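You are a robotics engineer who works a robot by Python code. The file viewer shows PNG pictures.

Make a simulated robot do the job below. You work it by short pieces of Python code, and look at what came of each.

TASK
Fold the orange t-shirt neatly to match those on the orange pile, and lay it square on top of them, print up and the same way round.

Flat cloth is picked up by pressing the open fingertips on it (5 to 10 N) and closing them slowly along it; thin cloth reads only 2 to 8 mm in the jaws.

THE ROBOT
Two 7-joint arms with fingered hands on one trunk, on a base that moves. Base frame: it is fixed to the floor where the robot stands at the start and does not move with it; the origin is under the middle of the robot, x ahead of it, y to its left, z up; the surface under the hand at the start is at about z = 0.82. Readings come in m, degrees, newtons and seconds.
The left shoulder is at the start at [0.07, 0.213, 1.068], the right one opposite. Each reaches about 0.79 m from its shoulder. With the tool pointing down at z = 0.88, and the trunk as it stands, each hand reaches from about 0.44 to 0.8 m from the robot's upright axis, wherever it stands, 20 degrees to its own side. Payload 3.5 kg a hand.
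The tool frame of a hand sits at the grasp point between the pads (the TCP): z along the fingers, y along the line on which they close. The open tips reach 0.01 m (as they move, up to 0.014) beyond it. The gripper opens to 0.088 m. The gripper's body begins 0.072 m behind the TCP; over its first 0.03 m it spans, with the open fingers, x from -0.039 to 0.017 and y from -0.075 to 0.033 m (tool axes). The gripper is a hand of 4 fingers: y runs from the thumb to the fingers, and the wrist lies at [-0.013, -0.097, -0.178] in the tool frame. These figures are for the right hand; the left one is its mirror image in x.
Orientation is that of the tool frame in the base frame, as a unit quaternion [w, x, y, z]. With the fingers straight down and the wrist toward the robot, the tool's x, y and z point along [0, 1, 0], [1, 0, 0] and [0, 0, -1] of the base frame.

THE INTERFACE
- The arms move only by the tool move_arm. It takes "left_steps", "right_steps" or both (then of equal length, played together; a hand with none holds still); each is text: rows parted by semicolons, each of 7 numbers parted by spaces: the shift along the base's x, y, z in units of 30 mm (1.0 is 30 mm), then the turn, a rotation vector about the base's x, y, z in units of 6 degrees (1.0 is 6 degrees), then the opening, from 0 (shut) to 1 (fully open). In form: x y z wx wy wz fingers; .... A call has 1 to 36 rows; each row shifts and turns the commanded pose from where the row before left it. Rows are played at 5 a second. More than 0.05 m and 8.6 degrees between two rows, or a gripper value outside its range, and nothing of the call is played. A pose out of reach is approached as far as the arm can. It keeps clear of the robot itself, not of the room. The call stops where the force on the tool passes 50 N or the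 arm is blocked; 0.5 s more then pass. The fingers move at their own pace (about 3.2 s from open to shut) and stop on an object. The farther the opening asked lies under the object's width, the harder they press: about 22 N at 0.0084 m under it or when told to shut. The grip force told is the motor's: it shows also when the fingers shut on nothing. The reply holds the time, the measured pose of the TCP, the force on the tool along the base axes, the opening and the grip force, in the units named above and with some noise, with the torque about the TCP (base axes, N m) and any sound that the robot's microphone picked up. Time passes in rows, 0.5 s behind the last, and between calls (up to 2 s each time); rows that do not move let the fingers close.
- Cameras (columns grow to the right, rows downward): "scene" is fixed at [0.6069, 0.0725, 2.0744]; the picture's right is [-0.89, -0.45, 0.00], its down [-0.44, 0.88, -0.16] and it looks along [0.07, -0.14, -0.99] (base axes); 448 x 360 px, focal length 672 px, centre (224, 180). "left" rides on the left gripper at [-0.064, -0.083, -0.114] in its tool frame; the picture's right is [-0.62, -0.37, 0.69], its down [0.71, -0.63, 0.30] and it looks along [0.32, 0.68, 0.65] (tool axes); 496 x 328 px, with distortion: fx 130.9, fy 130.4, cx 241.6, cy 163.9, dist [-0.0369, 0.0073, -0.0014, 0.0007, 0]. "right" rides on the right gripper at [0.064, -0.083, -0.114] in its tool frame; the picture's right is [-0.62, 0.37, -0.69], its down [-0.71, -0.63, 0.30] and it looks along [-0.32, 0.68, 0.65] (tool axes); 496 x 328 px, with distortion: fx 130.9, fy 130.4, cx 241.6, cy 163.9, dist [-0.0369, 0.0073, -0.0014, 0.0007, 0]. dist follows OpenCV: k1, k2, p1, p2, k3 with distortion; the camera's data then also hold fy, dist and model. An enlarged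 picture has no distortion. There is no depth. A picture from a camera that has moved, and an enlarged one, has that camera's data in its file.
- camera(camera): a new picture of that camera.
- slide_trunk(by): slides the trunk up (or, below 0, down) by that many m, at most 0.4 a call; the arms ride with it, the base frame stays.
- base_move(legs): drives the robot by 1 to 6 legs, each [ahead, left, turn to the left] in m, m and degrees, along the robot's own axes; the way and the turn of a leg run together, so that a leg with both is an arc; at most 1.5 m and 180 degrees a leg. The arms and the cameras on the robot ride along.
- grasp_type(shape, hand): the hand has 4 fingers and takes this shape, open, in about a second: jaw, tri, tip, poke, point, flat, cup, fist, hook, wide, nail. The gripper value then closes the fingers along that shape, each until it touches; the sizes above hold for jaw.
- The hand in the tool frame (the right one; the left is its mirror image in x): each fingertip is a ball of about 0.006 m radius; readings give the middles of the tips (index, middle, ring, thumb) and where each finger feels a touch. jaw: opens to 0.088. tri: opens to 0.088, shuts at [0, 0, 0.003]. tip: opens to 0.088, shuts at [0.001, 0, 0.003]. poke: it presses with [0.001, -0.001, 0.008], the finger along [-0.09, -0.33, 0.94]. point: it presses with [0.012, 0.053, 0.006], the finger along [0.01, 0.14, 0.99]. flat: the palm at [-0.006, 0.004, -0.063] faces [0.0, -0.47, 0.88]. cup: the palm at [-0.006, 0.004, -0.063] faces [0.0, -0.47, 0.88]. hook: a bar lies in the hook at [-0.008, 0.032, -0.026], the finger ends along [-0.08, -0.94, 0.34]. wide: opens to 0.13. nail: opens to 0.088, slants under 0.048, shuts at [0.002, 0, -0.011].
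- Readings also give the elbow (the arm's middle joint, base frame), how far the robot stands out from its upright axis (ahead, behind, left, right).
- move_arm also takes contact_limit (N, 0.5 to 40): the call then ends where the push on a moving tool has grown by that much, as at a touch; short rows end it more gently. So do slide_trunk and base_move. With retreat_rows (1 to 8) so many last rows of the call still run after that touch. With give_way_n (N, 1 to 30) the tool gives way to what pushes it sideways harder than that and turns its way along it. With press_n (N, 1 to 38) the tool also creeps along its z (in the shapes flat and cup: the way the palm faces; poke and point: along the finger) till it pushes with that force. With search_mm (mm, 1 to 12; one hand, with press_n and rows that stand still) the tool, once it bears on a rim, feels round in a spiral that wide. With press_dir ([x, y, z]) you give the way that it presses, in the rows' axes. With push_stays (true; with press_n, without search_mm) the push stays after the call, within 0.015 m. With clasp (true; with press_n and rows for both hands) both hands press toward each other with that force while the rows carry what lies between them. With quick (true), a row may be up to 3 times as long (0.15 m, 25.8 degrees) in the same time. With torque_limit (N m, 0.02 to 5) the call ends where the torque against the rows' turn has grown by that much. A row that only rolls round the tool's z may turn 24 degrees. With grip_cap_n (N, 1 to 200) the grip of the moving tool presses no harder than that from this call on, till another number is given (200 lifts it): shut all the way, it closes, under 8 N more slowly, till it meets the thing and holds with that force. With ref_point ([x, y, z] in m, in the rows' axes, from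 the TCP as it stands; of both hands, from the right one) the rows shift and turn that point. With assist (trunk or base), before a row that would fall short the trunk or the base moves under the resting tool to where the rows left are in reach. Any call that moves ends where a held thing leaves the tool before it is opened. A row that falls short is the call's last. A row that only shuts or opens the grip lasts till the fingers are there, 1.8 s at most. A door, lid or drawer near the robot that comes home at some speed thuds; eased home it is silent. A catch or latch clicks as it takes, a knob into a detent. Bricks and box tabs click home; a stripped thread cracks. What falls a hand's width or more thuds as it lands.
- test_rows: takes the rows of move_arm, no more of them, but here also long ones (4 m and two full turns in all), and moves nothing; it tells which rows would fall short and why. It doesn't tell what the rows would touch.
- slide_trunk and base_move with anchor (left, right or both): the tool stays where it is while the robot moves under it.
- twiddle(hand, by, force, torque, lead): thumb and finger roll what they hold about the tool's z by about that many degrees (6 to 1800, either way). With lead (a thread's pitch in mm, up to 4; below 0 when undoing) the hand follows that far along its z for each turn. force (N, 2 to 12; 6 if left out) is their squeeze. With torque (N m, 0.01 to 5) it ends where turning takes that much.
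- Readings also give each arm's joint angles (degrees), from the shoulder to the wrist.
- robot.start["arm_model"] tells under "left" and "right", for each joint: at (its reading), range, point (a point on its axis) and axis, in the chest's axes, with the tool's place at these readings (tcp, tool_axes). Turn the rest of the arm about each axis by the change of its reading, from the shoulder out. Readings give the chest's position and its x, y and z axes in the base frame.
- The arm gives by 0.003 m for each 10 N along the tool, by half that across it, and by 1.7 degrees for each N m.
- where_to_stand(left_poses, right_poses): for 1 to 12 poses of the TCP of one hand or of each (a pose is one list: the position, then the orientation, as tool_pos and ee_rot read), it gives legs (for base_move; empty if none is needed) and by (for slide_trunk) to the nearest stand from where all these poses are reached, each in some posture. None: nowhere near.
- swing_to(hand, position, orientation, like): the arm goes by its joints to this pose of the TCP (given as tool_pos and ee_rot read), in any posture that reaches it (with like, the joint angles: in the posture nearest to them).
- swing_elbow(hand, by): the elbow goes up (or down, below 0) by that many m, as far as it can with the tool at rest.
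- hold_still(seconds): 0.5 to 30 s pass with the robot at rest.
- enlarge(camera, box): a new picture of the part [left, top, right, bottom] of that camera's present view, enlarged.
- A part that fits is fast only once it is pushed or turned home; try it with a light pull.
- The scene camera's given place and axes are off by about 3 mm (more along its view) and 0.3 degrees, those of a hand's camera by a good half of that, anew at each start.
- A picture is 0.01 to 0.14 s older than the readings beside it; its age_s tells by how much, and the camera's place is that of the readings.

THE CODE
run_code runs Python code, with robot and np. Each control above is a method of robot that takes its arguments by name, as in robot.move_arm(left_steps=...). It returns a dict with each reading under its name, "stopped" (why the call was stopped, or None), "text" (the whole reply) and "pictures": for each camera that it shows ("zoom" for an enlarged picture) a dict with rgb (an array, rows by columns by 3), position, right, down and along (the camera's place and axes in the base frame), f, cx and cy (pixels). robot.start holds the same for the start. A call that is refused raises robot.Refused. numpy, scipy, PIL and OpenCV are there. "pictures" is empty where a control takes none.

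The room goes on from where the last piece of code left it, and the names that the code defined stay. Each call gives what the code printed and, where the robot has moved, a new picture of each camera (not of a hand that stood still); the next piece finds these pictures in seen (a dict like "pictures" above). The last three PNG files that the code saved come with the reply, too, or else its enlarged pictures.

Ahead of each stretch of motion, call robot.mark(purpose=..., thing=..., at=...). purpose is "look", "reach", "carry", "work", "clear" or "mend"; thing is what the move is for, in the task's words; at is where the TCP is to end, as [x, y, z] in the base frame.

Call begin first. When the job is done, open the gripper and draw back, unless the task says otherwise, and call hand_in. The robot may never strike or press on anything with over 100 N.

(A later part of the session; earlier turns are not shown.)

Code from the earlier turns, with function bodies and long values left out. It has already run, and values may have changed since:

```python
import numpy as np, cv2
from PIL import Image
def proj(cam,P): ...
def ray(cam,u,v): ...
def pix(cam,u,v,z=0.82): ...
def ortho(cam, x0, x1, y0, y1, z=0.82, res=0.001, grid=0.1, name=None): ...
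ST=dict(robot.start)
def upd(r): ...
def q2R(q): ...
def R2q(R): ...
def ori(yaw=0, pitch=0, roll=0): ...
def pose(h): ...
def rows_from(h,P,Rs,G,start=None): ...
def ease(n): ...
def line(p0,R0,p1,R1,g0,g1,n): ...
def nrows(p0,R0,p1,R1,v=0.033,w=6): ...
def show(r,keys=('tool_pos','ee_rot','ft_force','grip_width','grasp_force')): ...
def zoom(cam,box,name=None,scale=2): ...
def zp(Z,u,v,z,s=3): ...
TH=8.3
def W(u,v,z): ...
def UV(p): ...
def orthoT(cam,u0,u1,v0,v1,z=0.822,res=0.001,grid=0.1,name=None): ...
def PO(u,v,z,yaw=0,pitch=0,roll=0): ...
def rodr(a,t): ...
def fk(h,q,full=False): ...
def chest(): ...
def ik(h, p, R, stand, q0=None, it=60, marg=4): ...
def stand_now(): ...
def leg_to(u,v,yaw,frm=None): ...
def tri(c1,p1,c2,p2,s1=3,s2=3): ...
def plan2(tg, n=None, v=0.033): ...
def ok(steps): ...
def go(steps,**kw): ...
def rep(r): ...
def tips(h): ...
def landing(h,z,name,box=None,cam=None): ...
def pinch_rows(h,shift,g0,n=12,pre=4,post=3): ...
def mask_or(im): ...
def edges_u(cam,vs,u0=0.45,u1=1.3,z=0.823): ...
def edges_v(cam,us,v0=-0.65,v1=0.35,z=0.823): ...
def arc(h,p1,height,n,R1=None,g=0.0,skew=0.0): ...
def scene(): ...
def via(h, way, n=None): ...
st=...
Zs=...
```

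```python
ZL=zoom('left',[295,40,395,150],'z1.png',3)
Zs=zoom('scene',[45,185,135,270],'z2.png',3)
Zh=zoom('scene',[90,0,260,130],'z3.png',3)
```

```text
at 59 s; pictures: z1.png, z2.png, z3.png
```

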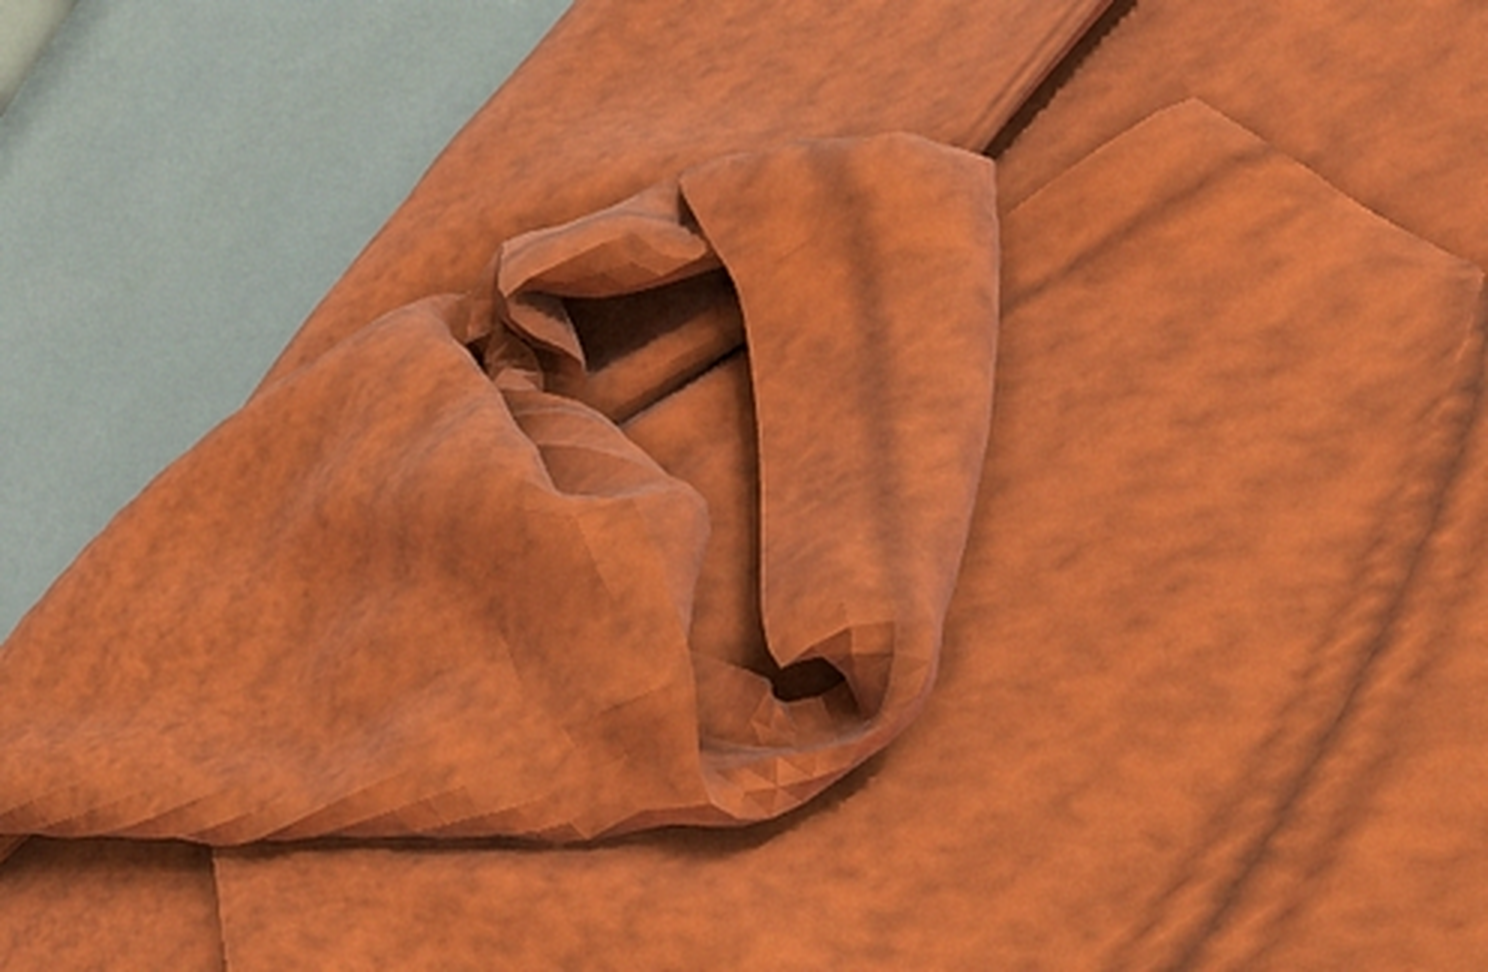

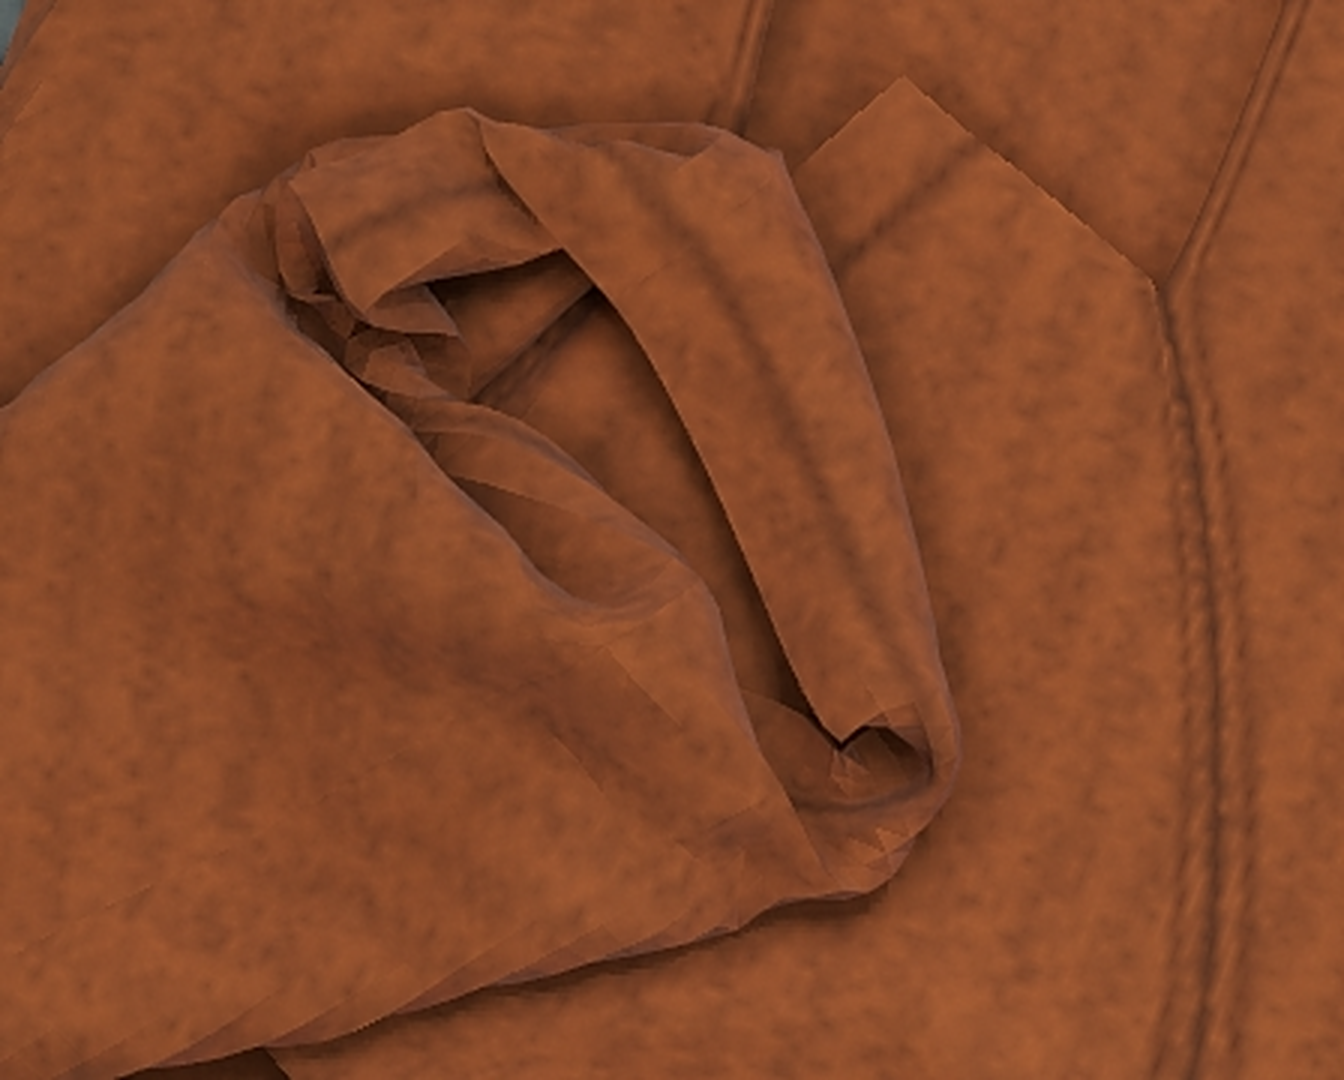

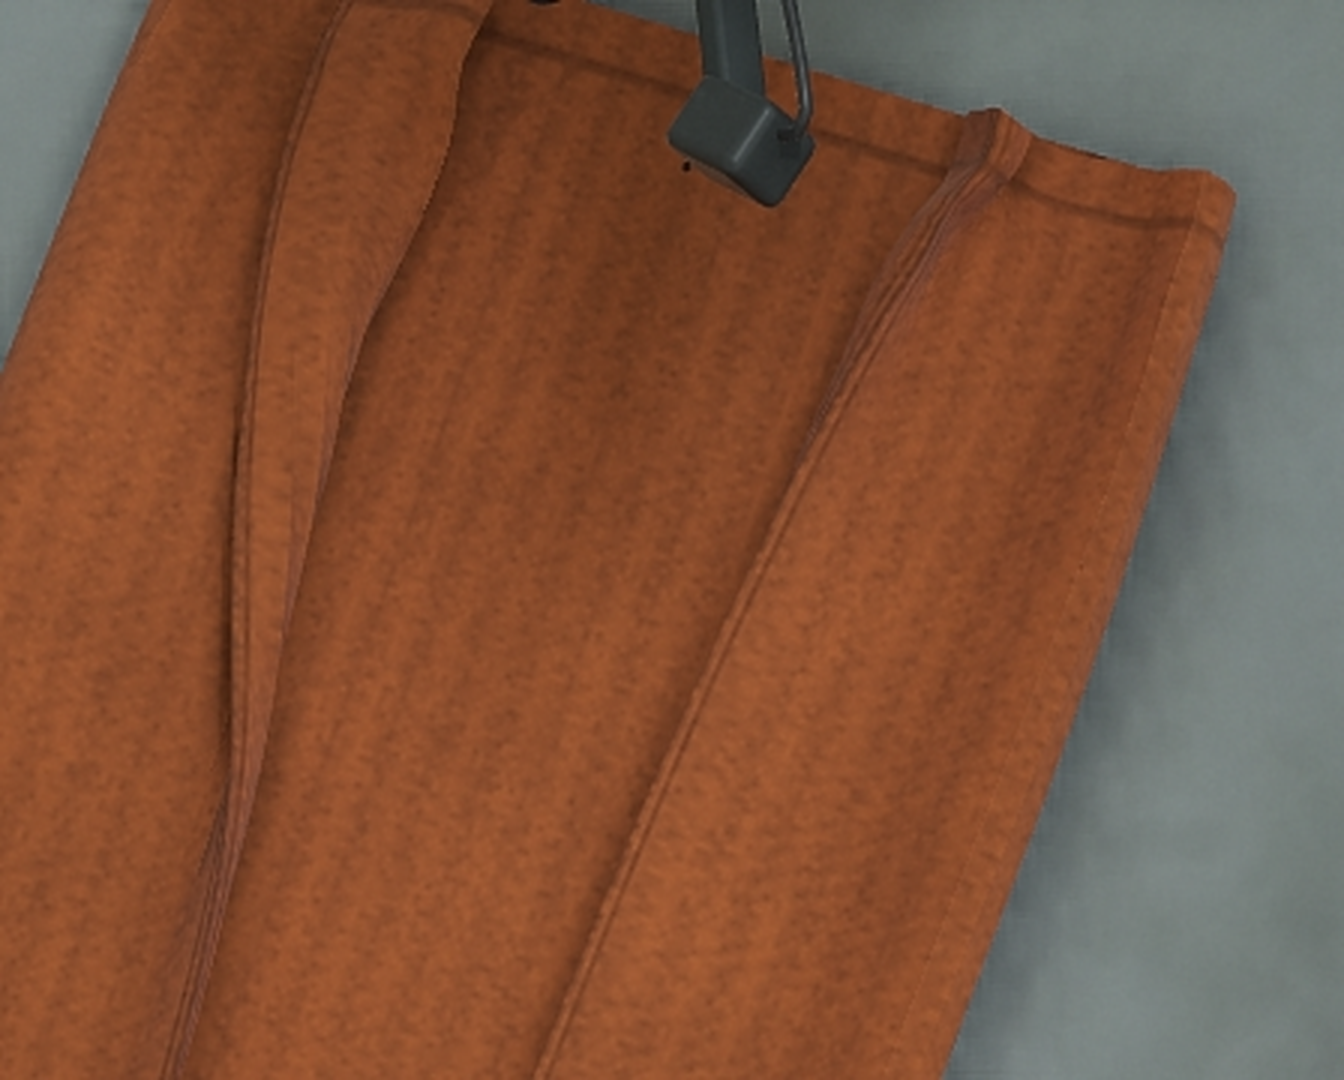

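```python
for n,a,b in [('kink',(778,665),(840,740)),('top corner',(700,495),(705,580)),('C',(680,180),(487,125)),('near cuff',(1192,98),(903,76)),('near armpit',(1482,272),(1157,288)),('seam end',(715,803),(835,880)),('crumple',(503,243),(293,180)),('cr2',(583,362),(457,335)),('cross',(213,847),(265,1048)),('band corner',(995,158),(782,155))]:
    print(n,tri(ZL,a,Zs,b))
Zb=zoom('scene',[0,170,170,350])
im=orthoT(Zb,0.75,1.05,-0.16,0.2,z=0.835,res=0.0003,grid=0)
g=cv2.cvtColor(im,cv2.COLOR_RGB2GRAY).astype(np.float32); g=cv2.GaussianBlur(g,(0,0),3); hp=g-cv2.GaussianBlur(g,(0,0),20)
Image.fromarray(np.clip(128+hp*22,0,255).astype(np.uint8)).save('z1.png')
orthoT(Zb,0.75,1.05,-0.16,0.2,z=0.835,res=0.0003,grid=0.05,name='z2.png')
```

```text
kink (array([ 0.8507, -0.0259,  0.8335]), 0.0034)
top corner (array([ 0.8755, -0.0408,  0.8441]), 0.0049)
C (array([ 0.9301, -0.0929,  0.8394]), 0.0064)
near cuff (array([ 0.8774, -0.1215,  0.8236]), 0.0034)
near armpit (array([ 0.8318, -0.1043,  0.8184]), 0.0026)
seam end (array([ 0.8455, -0.007 ,  0.8253]), 0.0022)
crumple (array([ 0.953 , -0.0761,  0.8424]), 0.0061)
cr2 (array([ 0.9245, -0.0633,  0.8329]), 0.0048)
cross (array([0.9149, 0.0439, 0.828 ]), 0.006)
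band corner (array([ 0.8885, -0.1038,  0.8331]), 0.004)
at 59 s; pictures: z1.png, z2.png
```

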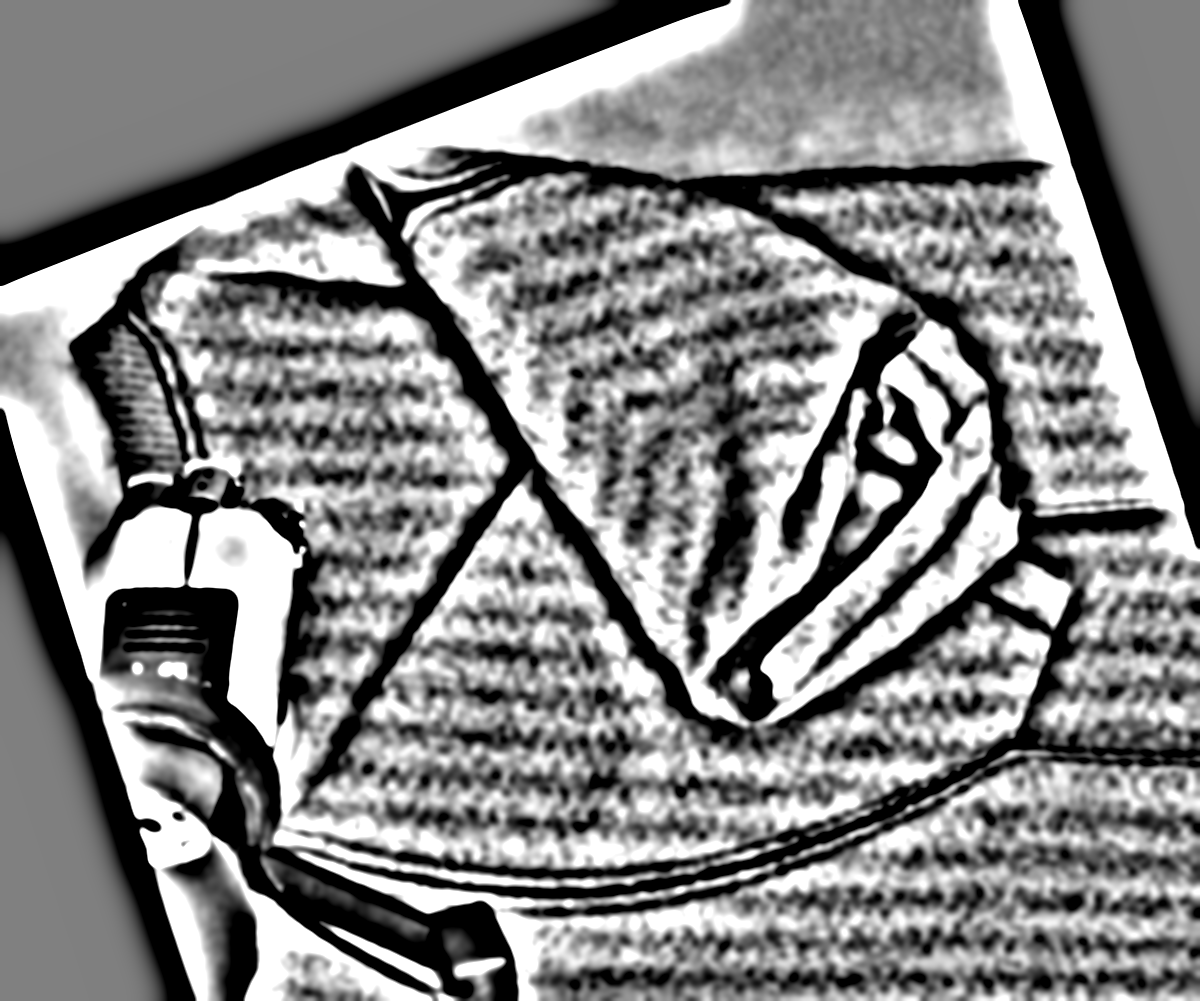

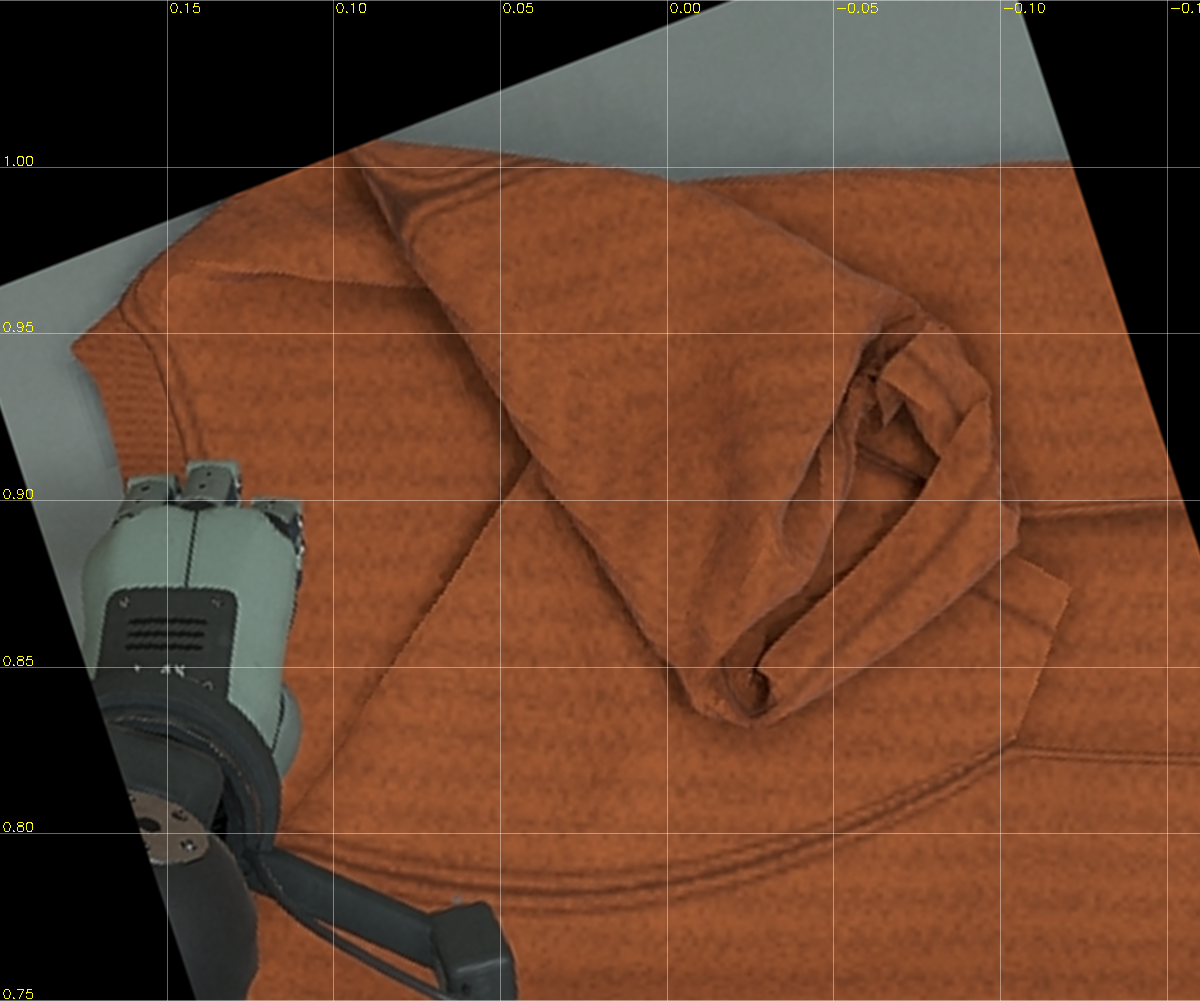

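```python
st={'left_steps':via('left',[(8,(0.872,0.03,0.885),(-45,5),0.32),(14,(0.880,0.010,0.862),(-55,6),0.3),(26,(0.880,0.010,0.862),(-55,6),0.3)]),
    'right_steps':via('right',[(7,(0.955,-0.26,0.89),(0,20),0.4),(10,(0.955,-0.235,0.856),(0,25),0.4),(14,(0.938,-0.32,0.854),(0,25),0.4),(18,(0.927,-0.42,0.854),(0,25),0.4),(22,(0.918,-0.52,0.855),(0,25),0.4),(26,(0.915,-0.545,0.895),(0,12),0.4)])}
if ok(st):
    robot.mark(purpose='mend',thing='the bunched far sleeve and curled flap of the orange t-shirt',at=W(0.88,0.01,0.862).tolist())
    r=go(st)
    sc=scene(); orthoT(sc,0.6,1.15,-0.6,0.25,res=0.0007,name='o_s.png')
    ZL=landing('left',0.828,'z1.png'); ZR=zoom('right',[60,60,310,300],'z2.png')
```

```text
right hand would fall short: row 19, 20, 21, 22 (row 19: joint 2, 5 at its end (1 is at the shoulder); short by 0.028 m and 0.0 degrees; another posture of the arm reaches the last pose; with assist the robot looks for a place from which the rows are in reach)
left fingertips at the last pose, as now bent (base frame): [[0.886, 0.111, 0.862], [0.897, 0.122, 0.862], [0.907, 0.13, 0.865], [0.849, 0.158, 0.856]]
right fingertips at the last pose, as now bent (base frame): [[1.007, -0.399, 0.896], [1.009, -0.412, 0.896], [1.01, -0.426, 0.899], [0.961, -0.41, 0.887]]
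at 59 s; pictures: scene
```

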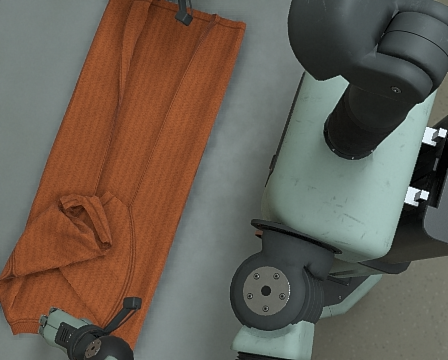

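```python
print(ST['right_joint angles'],ST['left_joint angles'])
def thumb_tcp(p,yaw,pitch,y=-0.024,z=0.003):
    return tuple(UV(W(*p)-ori(TH+yaw,pitch).apply([0,y,z])))
def unzipR(yaw,pt):
    T=lambda p,a=yaw,b=pt:(thumb_tcp(p,a,b),(a,b),0.4)
    return via('right',[(7,*T((0.935,-0.26,0.878),yaw,pt-4)),(10,*T((0.935,-0.235,0.843))),(14,*T((0.918,-0.32,0.841))),(18,*T((0.907,-0.42,0.841))),(22,*T((0.898,-0.52,0.842))),(26,*T((0.895,-0.54,0.885),yaw,10))])
for yaw,pt in((0,18),(15,20),(25,22),(40,22),(-15,20)):
    print(yaw,pt,robot.test_rows(right_steps=unzipR(yaw,pt))['text'].split('\n')[0][:200])
```

```text
[123.5, 47.1, 25.5, 130.8, 26.5, 43.9, -30.8] [68.4, 100.9, 90.9, 135.0, 37.4, 28.2, -69.7]
0 18 every row is in reach
15 20 every row is in reach
25 22 every row is in reach
40 22 every row is in reach
-15 20 every row is in reach
at 59 s; pictures: scene
```

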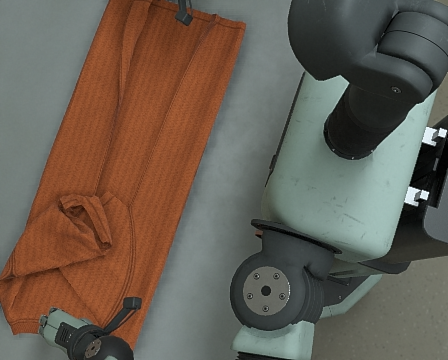

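```python
st['right_steps']=unzipR(15,20)
if ok(st):
    robot.mark(purpose='mend',thing='the bunched far sleeve and curled flap of the orange t-shirt',at=W(0.88,0.01,0.862).tolist())
    r=go(st)
    sc=scene(); orthoT(sc,0.6,1.15,-0.6,0.25,res=0.0007,name='o_s.png')
    ZL=landing('left',0.828,'z1.png'); ZR=zoom('right',[60,60,310,300],'z2.png')
```

```text
t 64.2 stopped: None
  left [0.8799 0.0098 0.8617] yaw/roll/pitch [-55.1   0.    6.2] F [0.1, 0.2, -0.1] w 0.0278 gf 0.1
  right [ 0.9165 -0.5336  0.8924] yaw/roll/pitch [14.8 -0.3  9.8] F [0.2, 0.0, 0.3] w 0.0343 gf 0.0
   ["left joints allow a turn about the tool's z of: [60.0, -60.0]", "right joints allow a turn about the tool's z of: [20.0, -180.0]"]
at 64 s; pictures: scene, right, left, o_s.png, z1.png, z2.png
```

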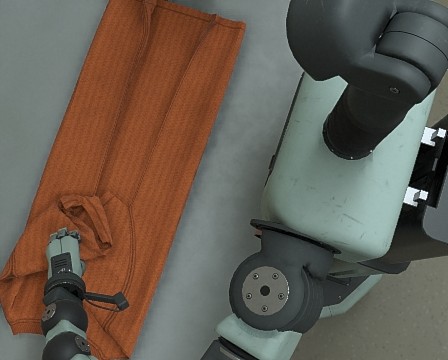

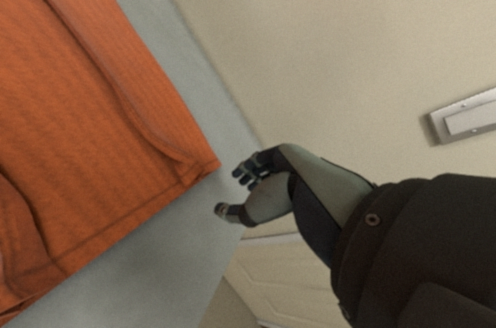

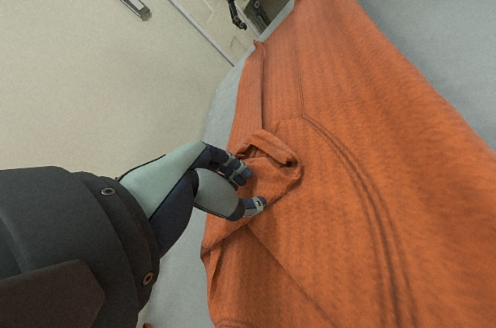

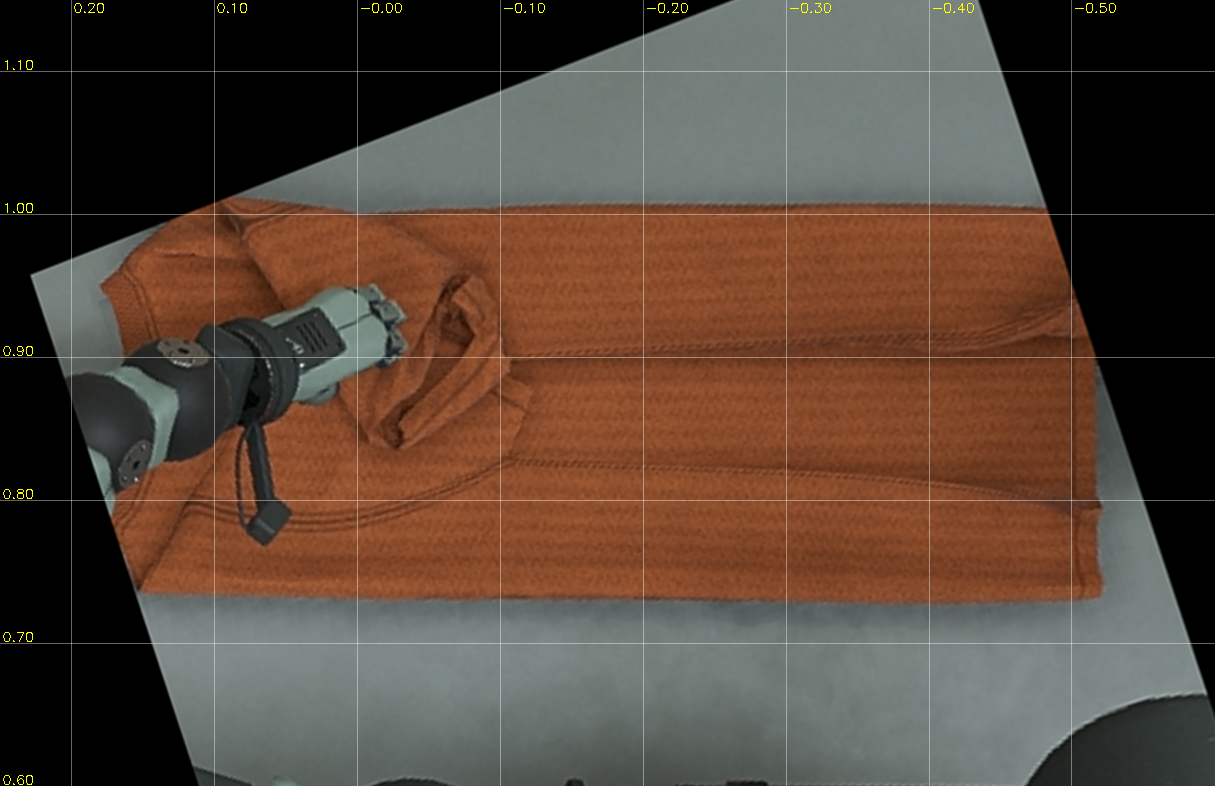

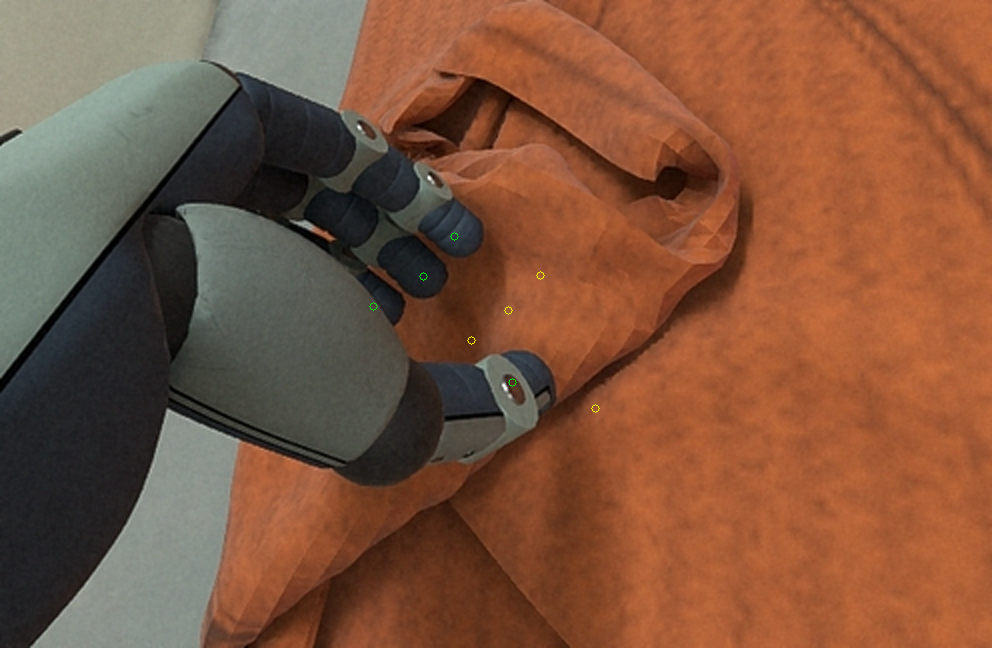

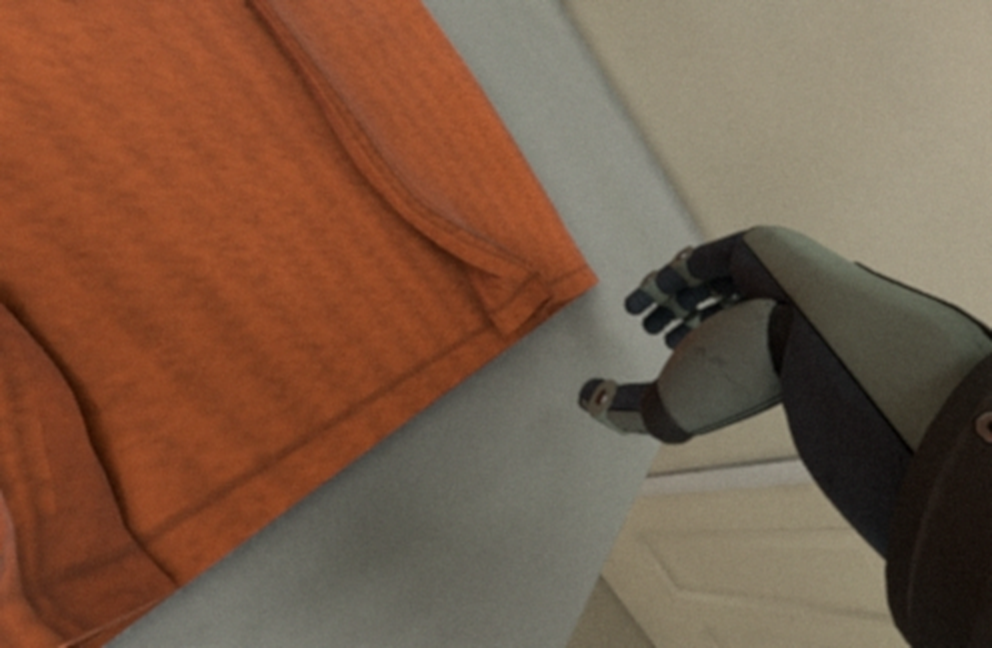

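```python
r=go(plan2({'left':(W(0.880,0.010,0.8372),ori(TH-55,7),0.3)},n=5),contact_limit=2)
print(UV(tips('left')[0]),UV(tips('left')[3]),ST['left_fingertips'])
ZL=zoom('left',[210,150,300,230],'z1.png',2)
```

```text
t 65.7 stopped: None
  left [0.8803 0.0104 0.8377] yaw/roll/pitch [-55.2  -0.1   6.6] F [0.2, 0.3, 0.7] w 0.0278 gf 0.1
  right [ 0.9168 -0.5336  0.8921] yaw/roll/pitch [14.8 -0.3  9.8] F [0.0, 0.0, 0.0] w 0.0343 gf 0.1
   ["left joints allow a turn about the tool's z of: [60.0, -70.0]"]
[ 0.8872 -0.0084  0.837 ] [0.8692 0.0264 0.8332] [[-0.0051, 0.0192, 0.0029], [0.0084, 0.0183, 0.0035], [0.0232, 0.0202, -0.0003], [0.0, -0.0199, 0.0022]]
at 66 s; pictures: scene, left, z1.png
```

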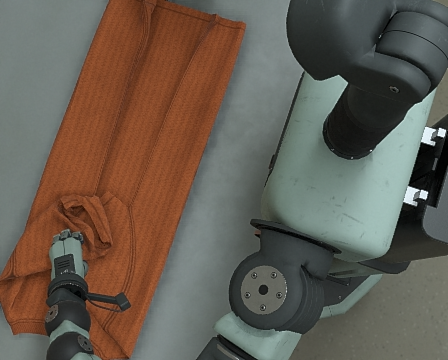

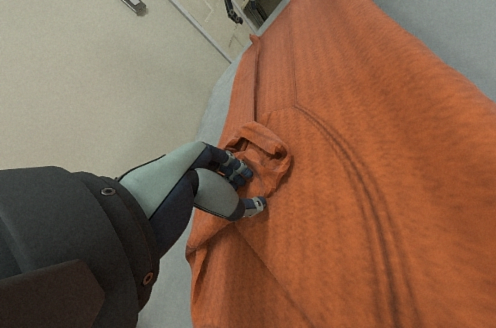

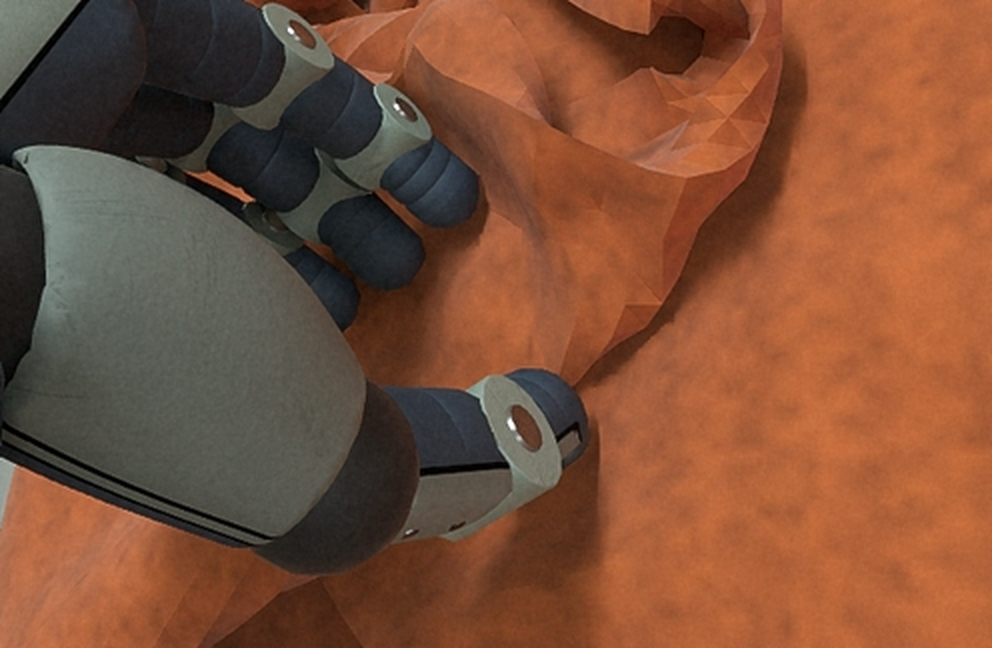

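```python
n_=np.array([0.574,-0.819]); a=np.array([0.8803,0.0104])
st={'left_steps':via('left',[(1,(*a,0.8395),(-55,7),0.3),(8,(*(a+0.014*n_),0.8385),(-55,7),0),(11,(*(a+0.014*n_),0.8385),(-55,7),0),(15,(0.884,0.004,0.868),(-55,7),0)])}
r=go(st); print(ST['left_fingertips'])
ZL=zoom('left',[180,100,330,270],'z1.png',2); Zs=zoom('scene',[0,170,170,350],'z2.png',2)
```

```text
t 69.7 stopped: None
  left [0.8839 0.0039 0.8675] yaw/roll/pitch [-55.1   0.1   7.3] F [-0.2, 0.2, -0.3] w 0.0026 gf 21.6
  right [ 0.9167 -0.5337  0.8921] yaw/roll/pitch [14.8 -0.3  9.8] F [-0.1, -0.2, 0.4] w 0.0343 gf 0.2
   ["left joints allow a turn about the tool's z of: [60.0, -60.0]"]
[[-0.0086, 0.008, 0.0048], [0.0104, 0.0037, 0.0017], [0.0223, 0.0024, 0.0005], [-0.0019, 0.0012, -0.0009]]
at 70 s; pictures: scene, left, z1.png, z2.png
```

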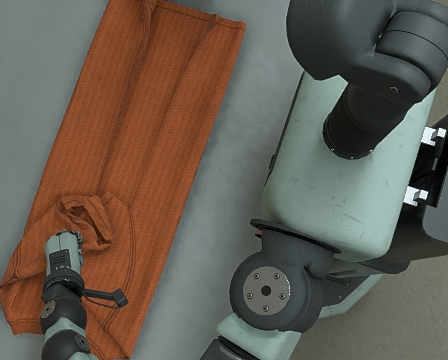

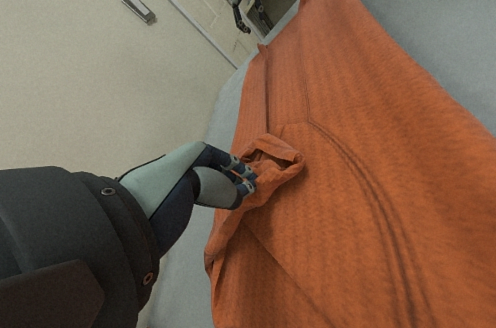

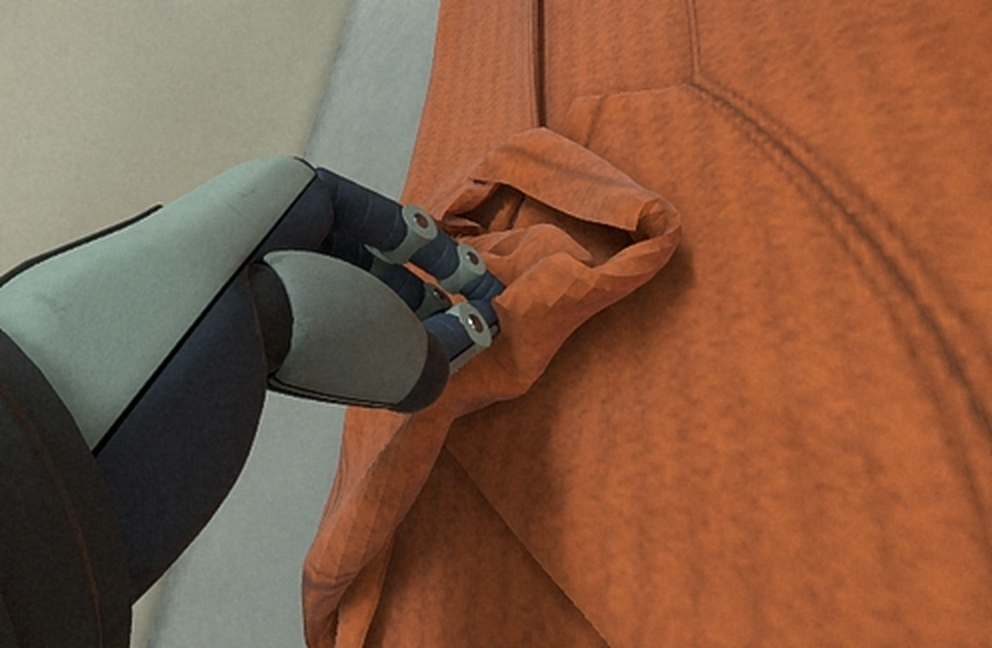

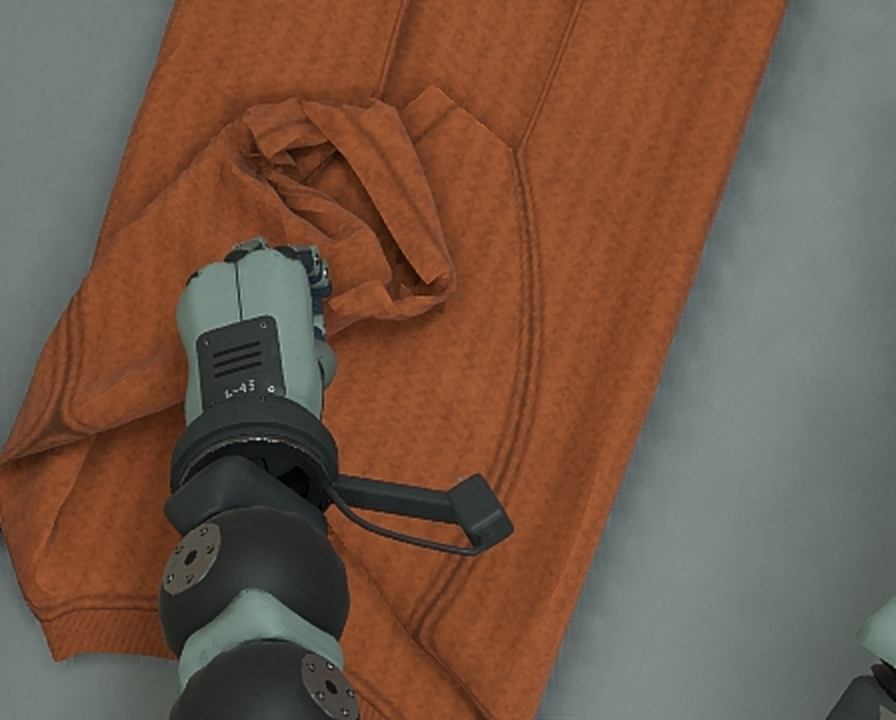

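```python
st={'left_steps':via('left',[(4,(0.872,0.03,0.905),(-55,7),0),(8,(0.905,0.048,0.95),(-55,5),0),(12,(0.96,0.052,0.978),(-55,0),0)])}
if ok(st):
    r=go(st)
    ZL=zoom('left',[160,90,370,328],'z1.png',2); Zs=zoom('scene',[0,150,190,350],'z2.png',2); ZR=zoom('right',[0,0,200,200],'z3.png',2)
```

```text
t 72.6 stopped: None
  left [0.9598 0.051  0.978 ] yaw/roll/pitch [-54.7  -0.1   0.2] F [-0.1, -0.1, -0.7] w 0.0024 gf 21.7
  right [ 0.9168 -0.5338  0.8919] yaw/roll/pitch [14.8 -0.3  9.8] F [-0.1, 0.1, 0.2] w 0.0343 gf 0.1
   ["left joints allow a turn about the tool's z of: [40.0, -280.0]"]
at 73 s; pictures: scene, left, z1.png, z2.png, z3.png
```

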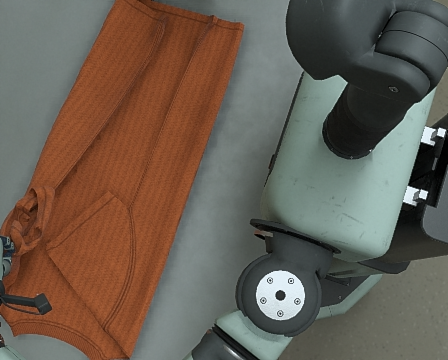

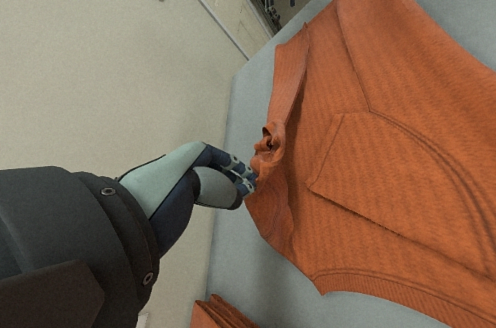

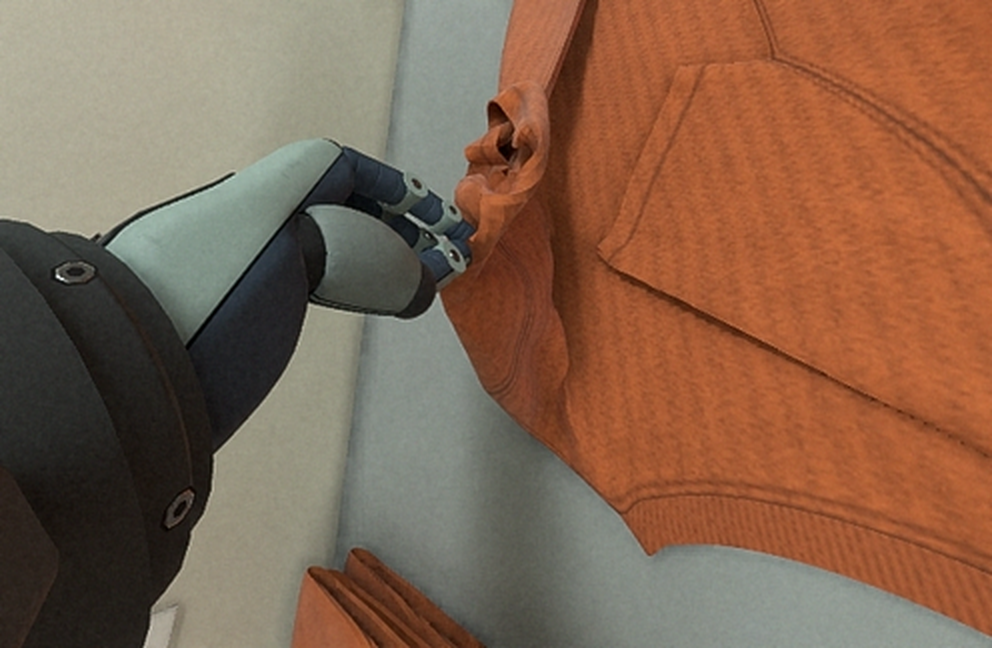

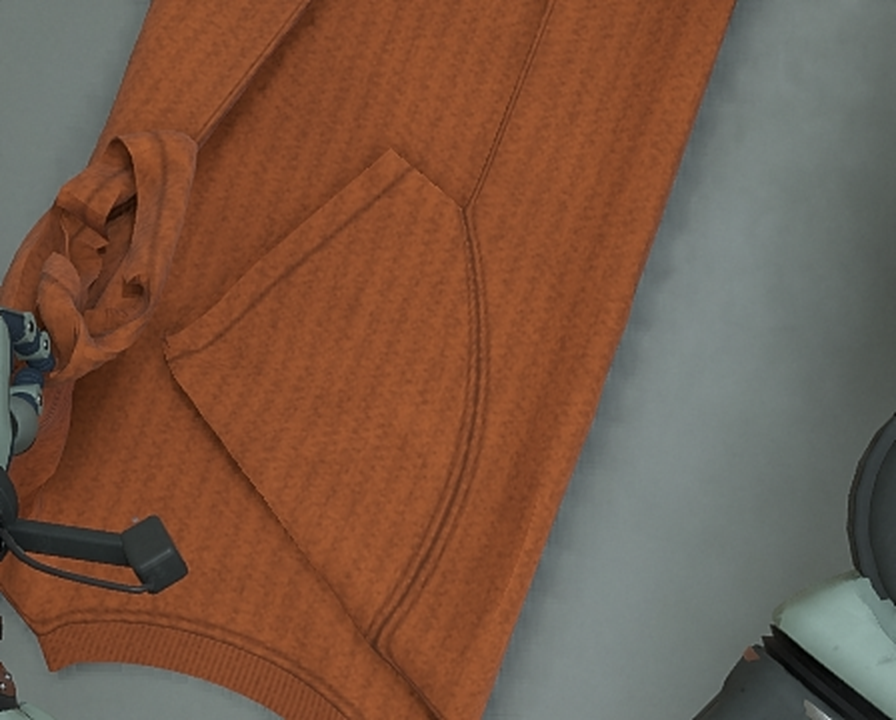

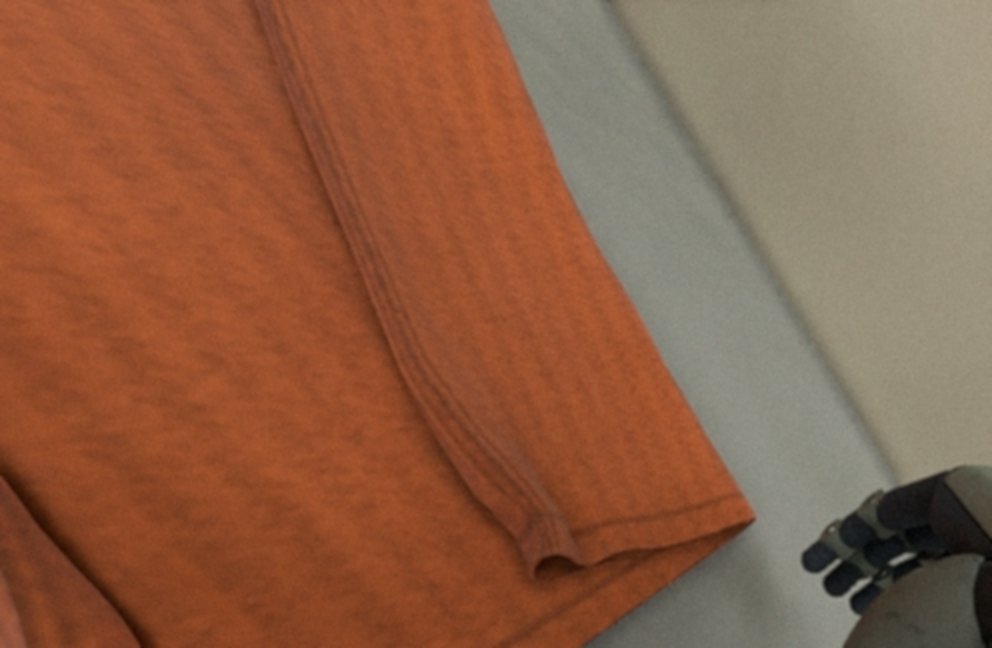

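```python
sc=scene(); orthoT(sc,0.6,1.15,-0.6,0.25,res=0.0007,name='o_s.png')
edges_u(sc,[-0.47,-0.44,-0.4,-0.3,-0.2,-0.13,-0.05,0.0,0.1,0.14],z=0.826)
lc=robot.camera(camera='left')['pictures']['left']; orthoT(lc,0.7,1.15,-0.2,0.3,res=0.0005,grid=0.05,name='o_l.png')
rc=robot.camera(camera='right')['pictures']['right']; orthoT(rc,0.7,1.15,-0.6,-0.1,z=0.826,res=0.0005,grid=0.05,name='o_r.png')
```

```text
v=-0.470 [(0.7315, 'in'), (0.9925, 'out')]
v=-0.440 [(0.7295, 'in'), (0.9965, 'out')]
v=-0.400 [(0.728, 'in'), (0.9995, 'out')]
v=-0.300 [(0.7285, 'in'), (1.0085, 'out')]
v=-0.200 [(0.73, 'in'), (1.0185, 'out')]
v=-0.130 [(0.572, 'in'), (0.573, 'out'), (0.575, 'in'), (0.5755, 'out'), (0.5765, 'in'), (0.5775, 'out'), (0.581, 'in'), (0.5825, 'out'), (0.73, 'in'), (1.021, 'out')]
v=-0.050 [(0.73, 'in'), (1.03, 'out')]
v=0.000 [(0.7305, 'in'), (1.041, 'out')]
v=0.100 [(0.7335, 'in'), (0.916, 'out'), (0.934, 'in'), (1.001, 'out')]
v=0.140 [(0.734, 'in')]
at 73 s; pictures: o_s.png, o_l.png, o_r.png
```

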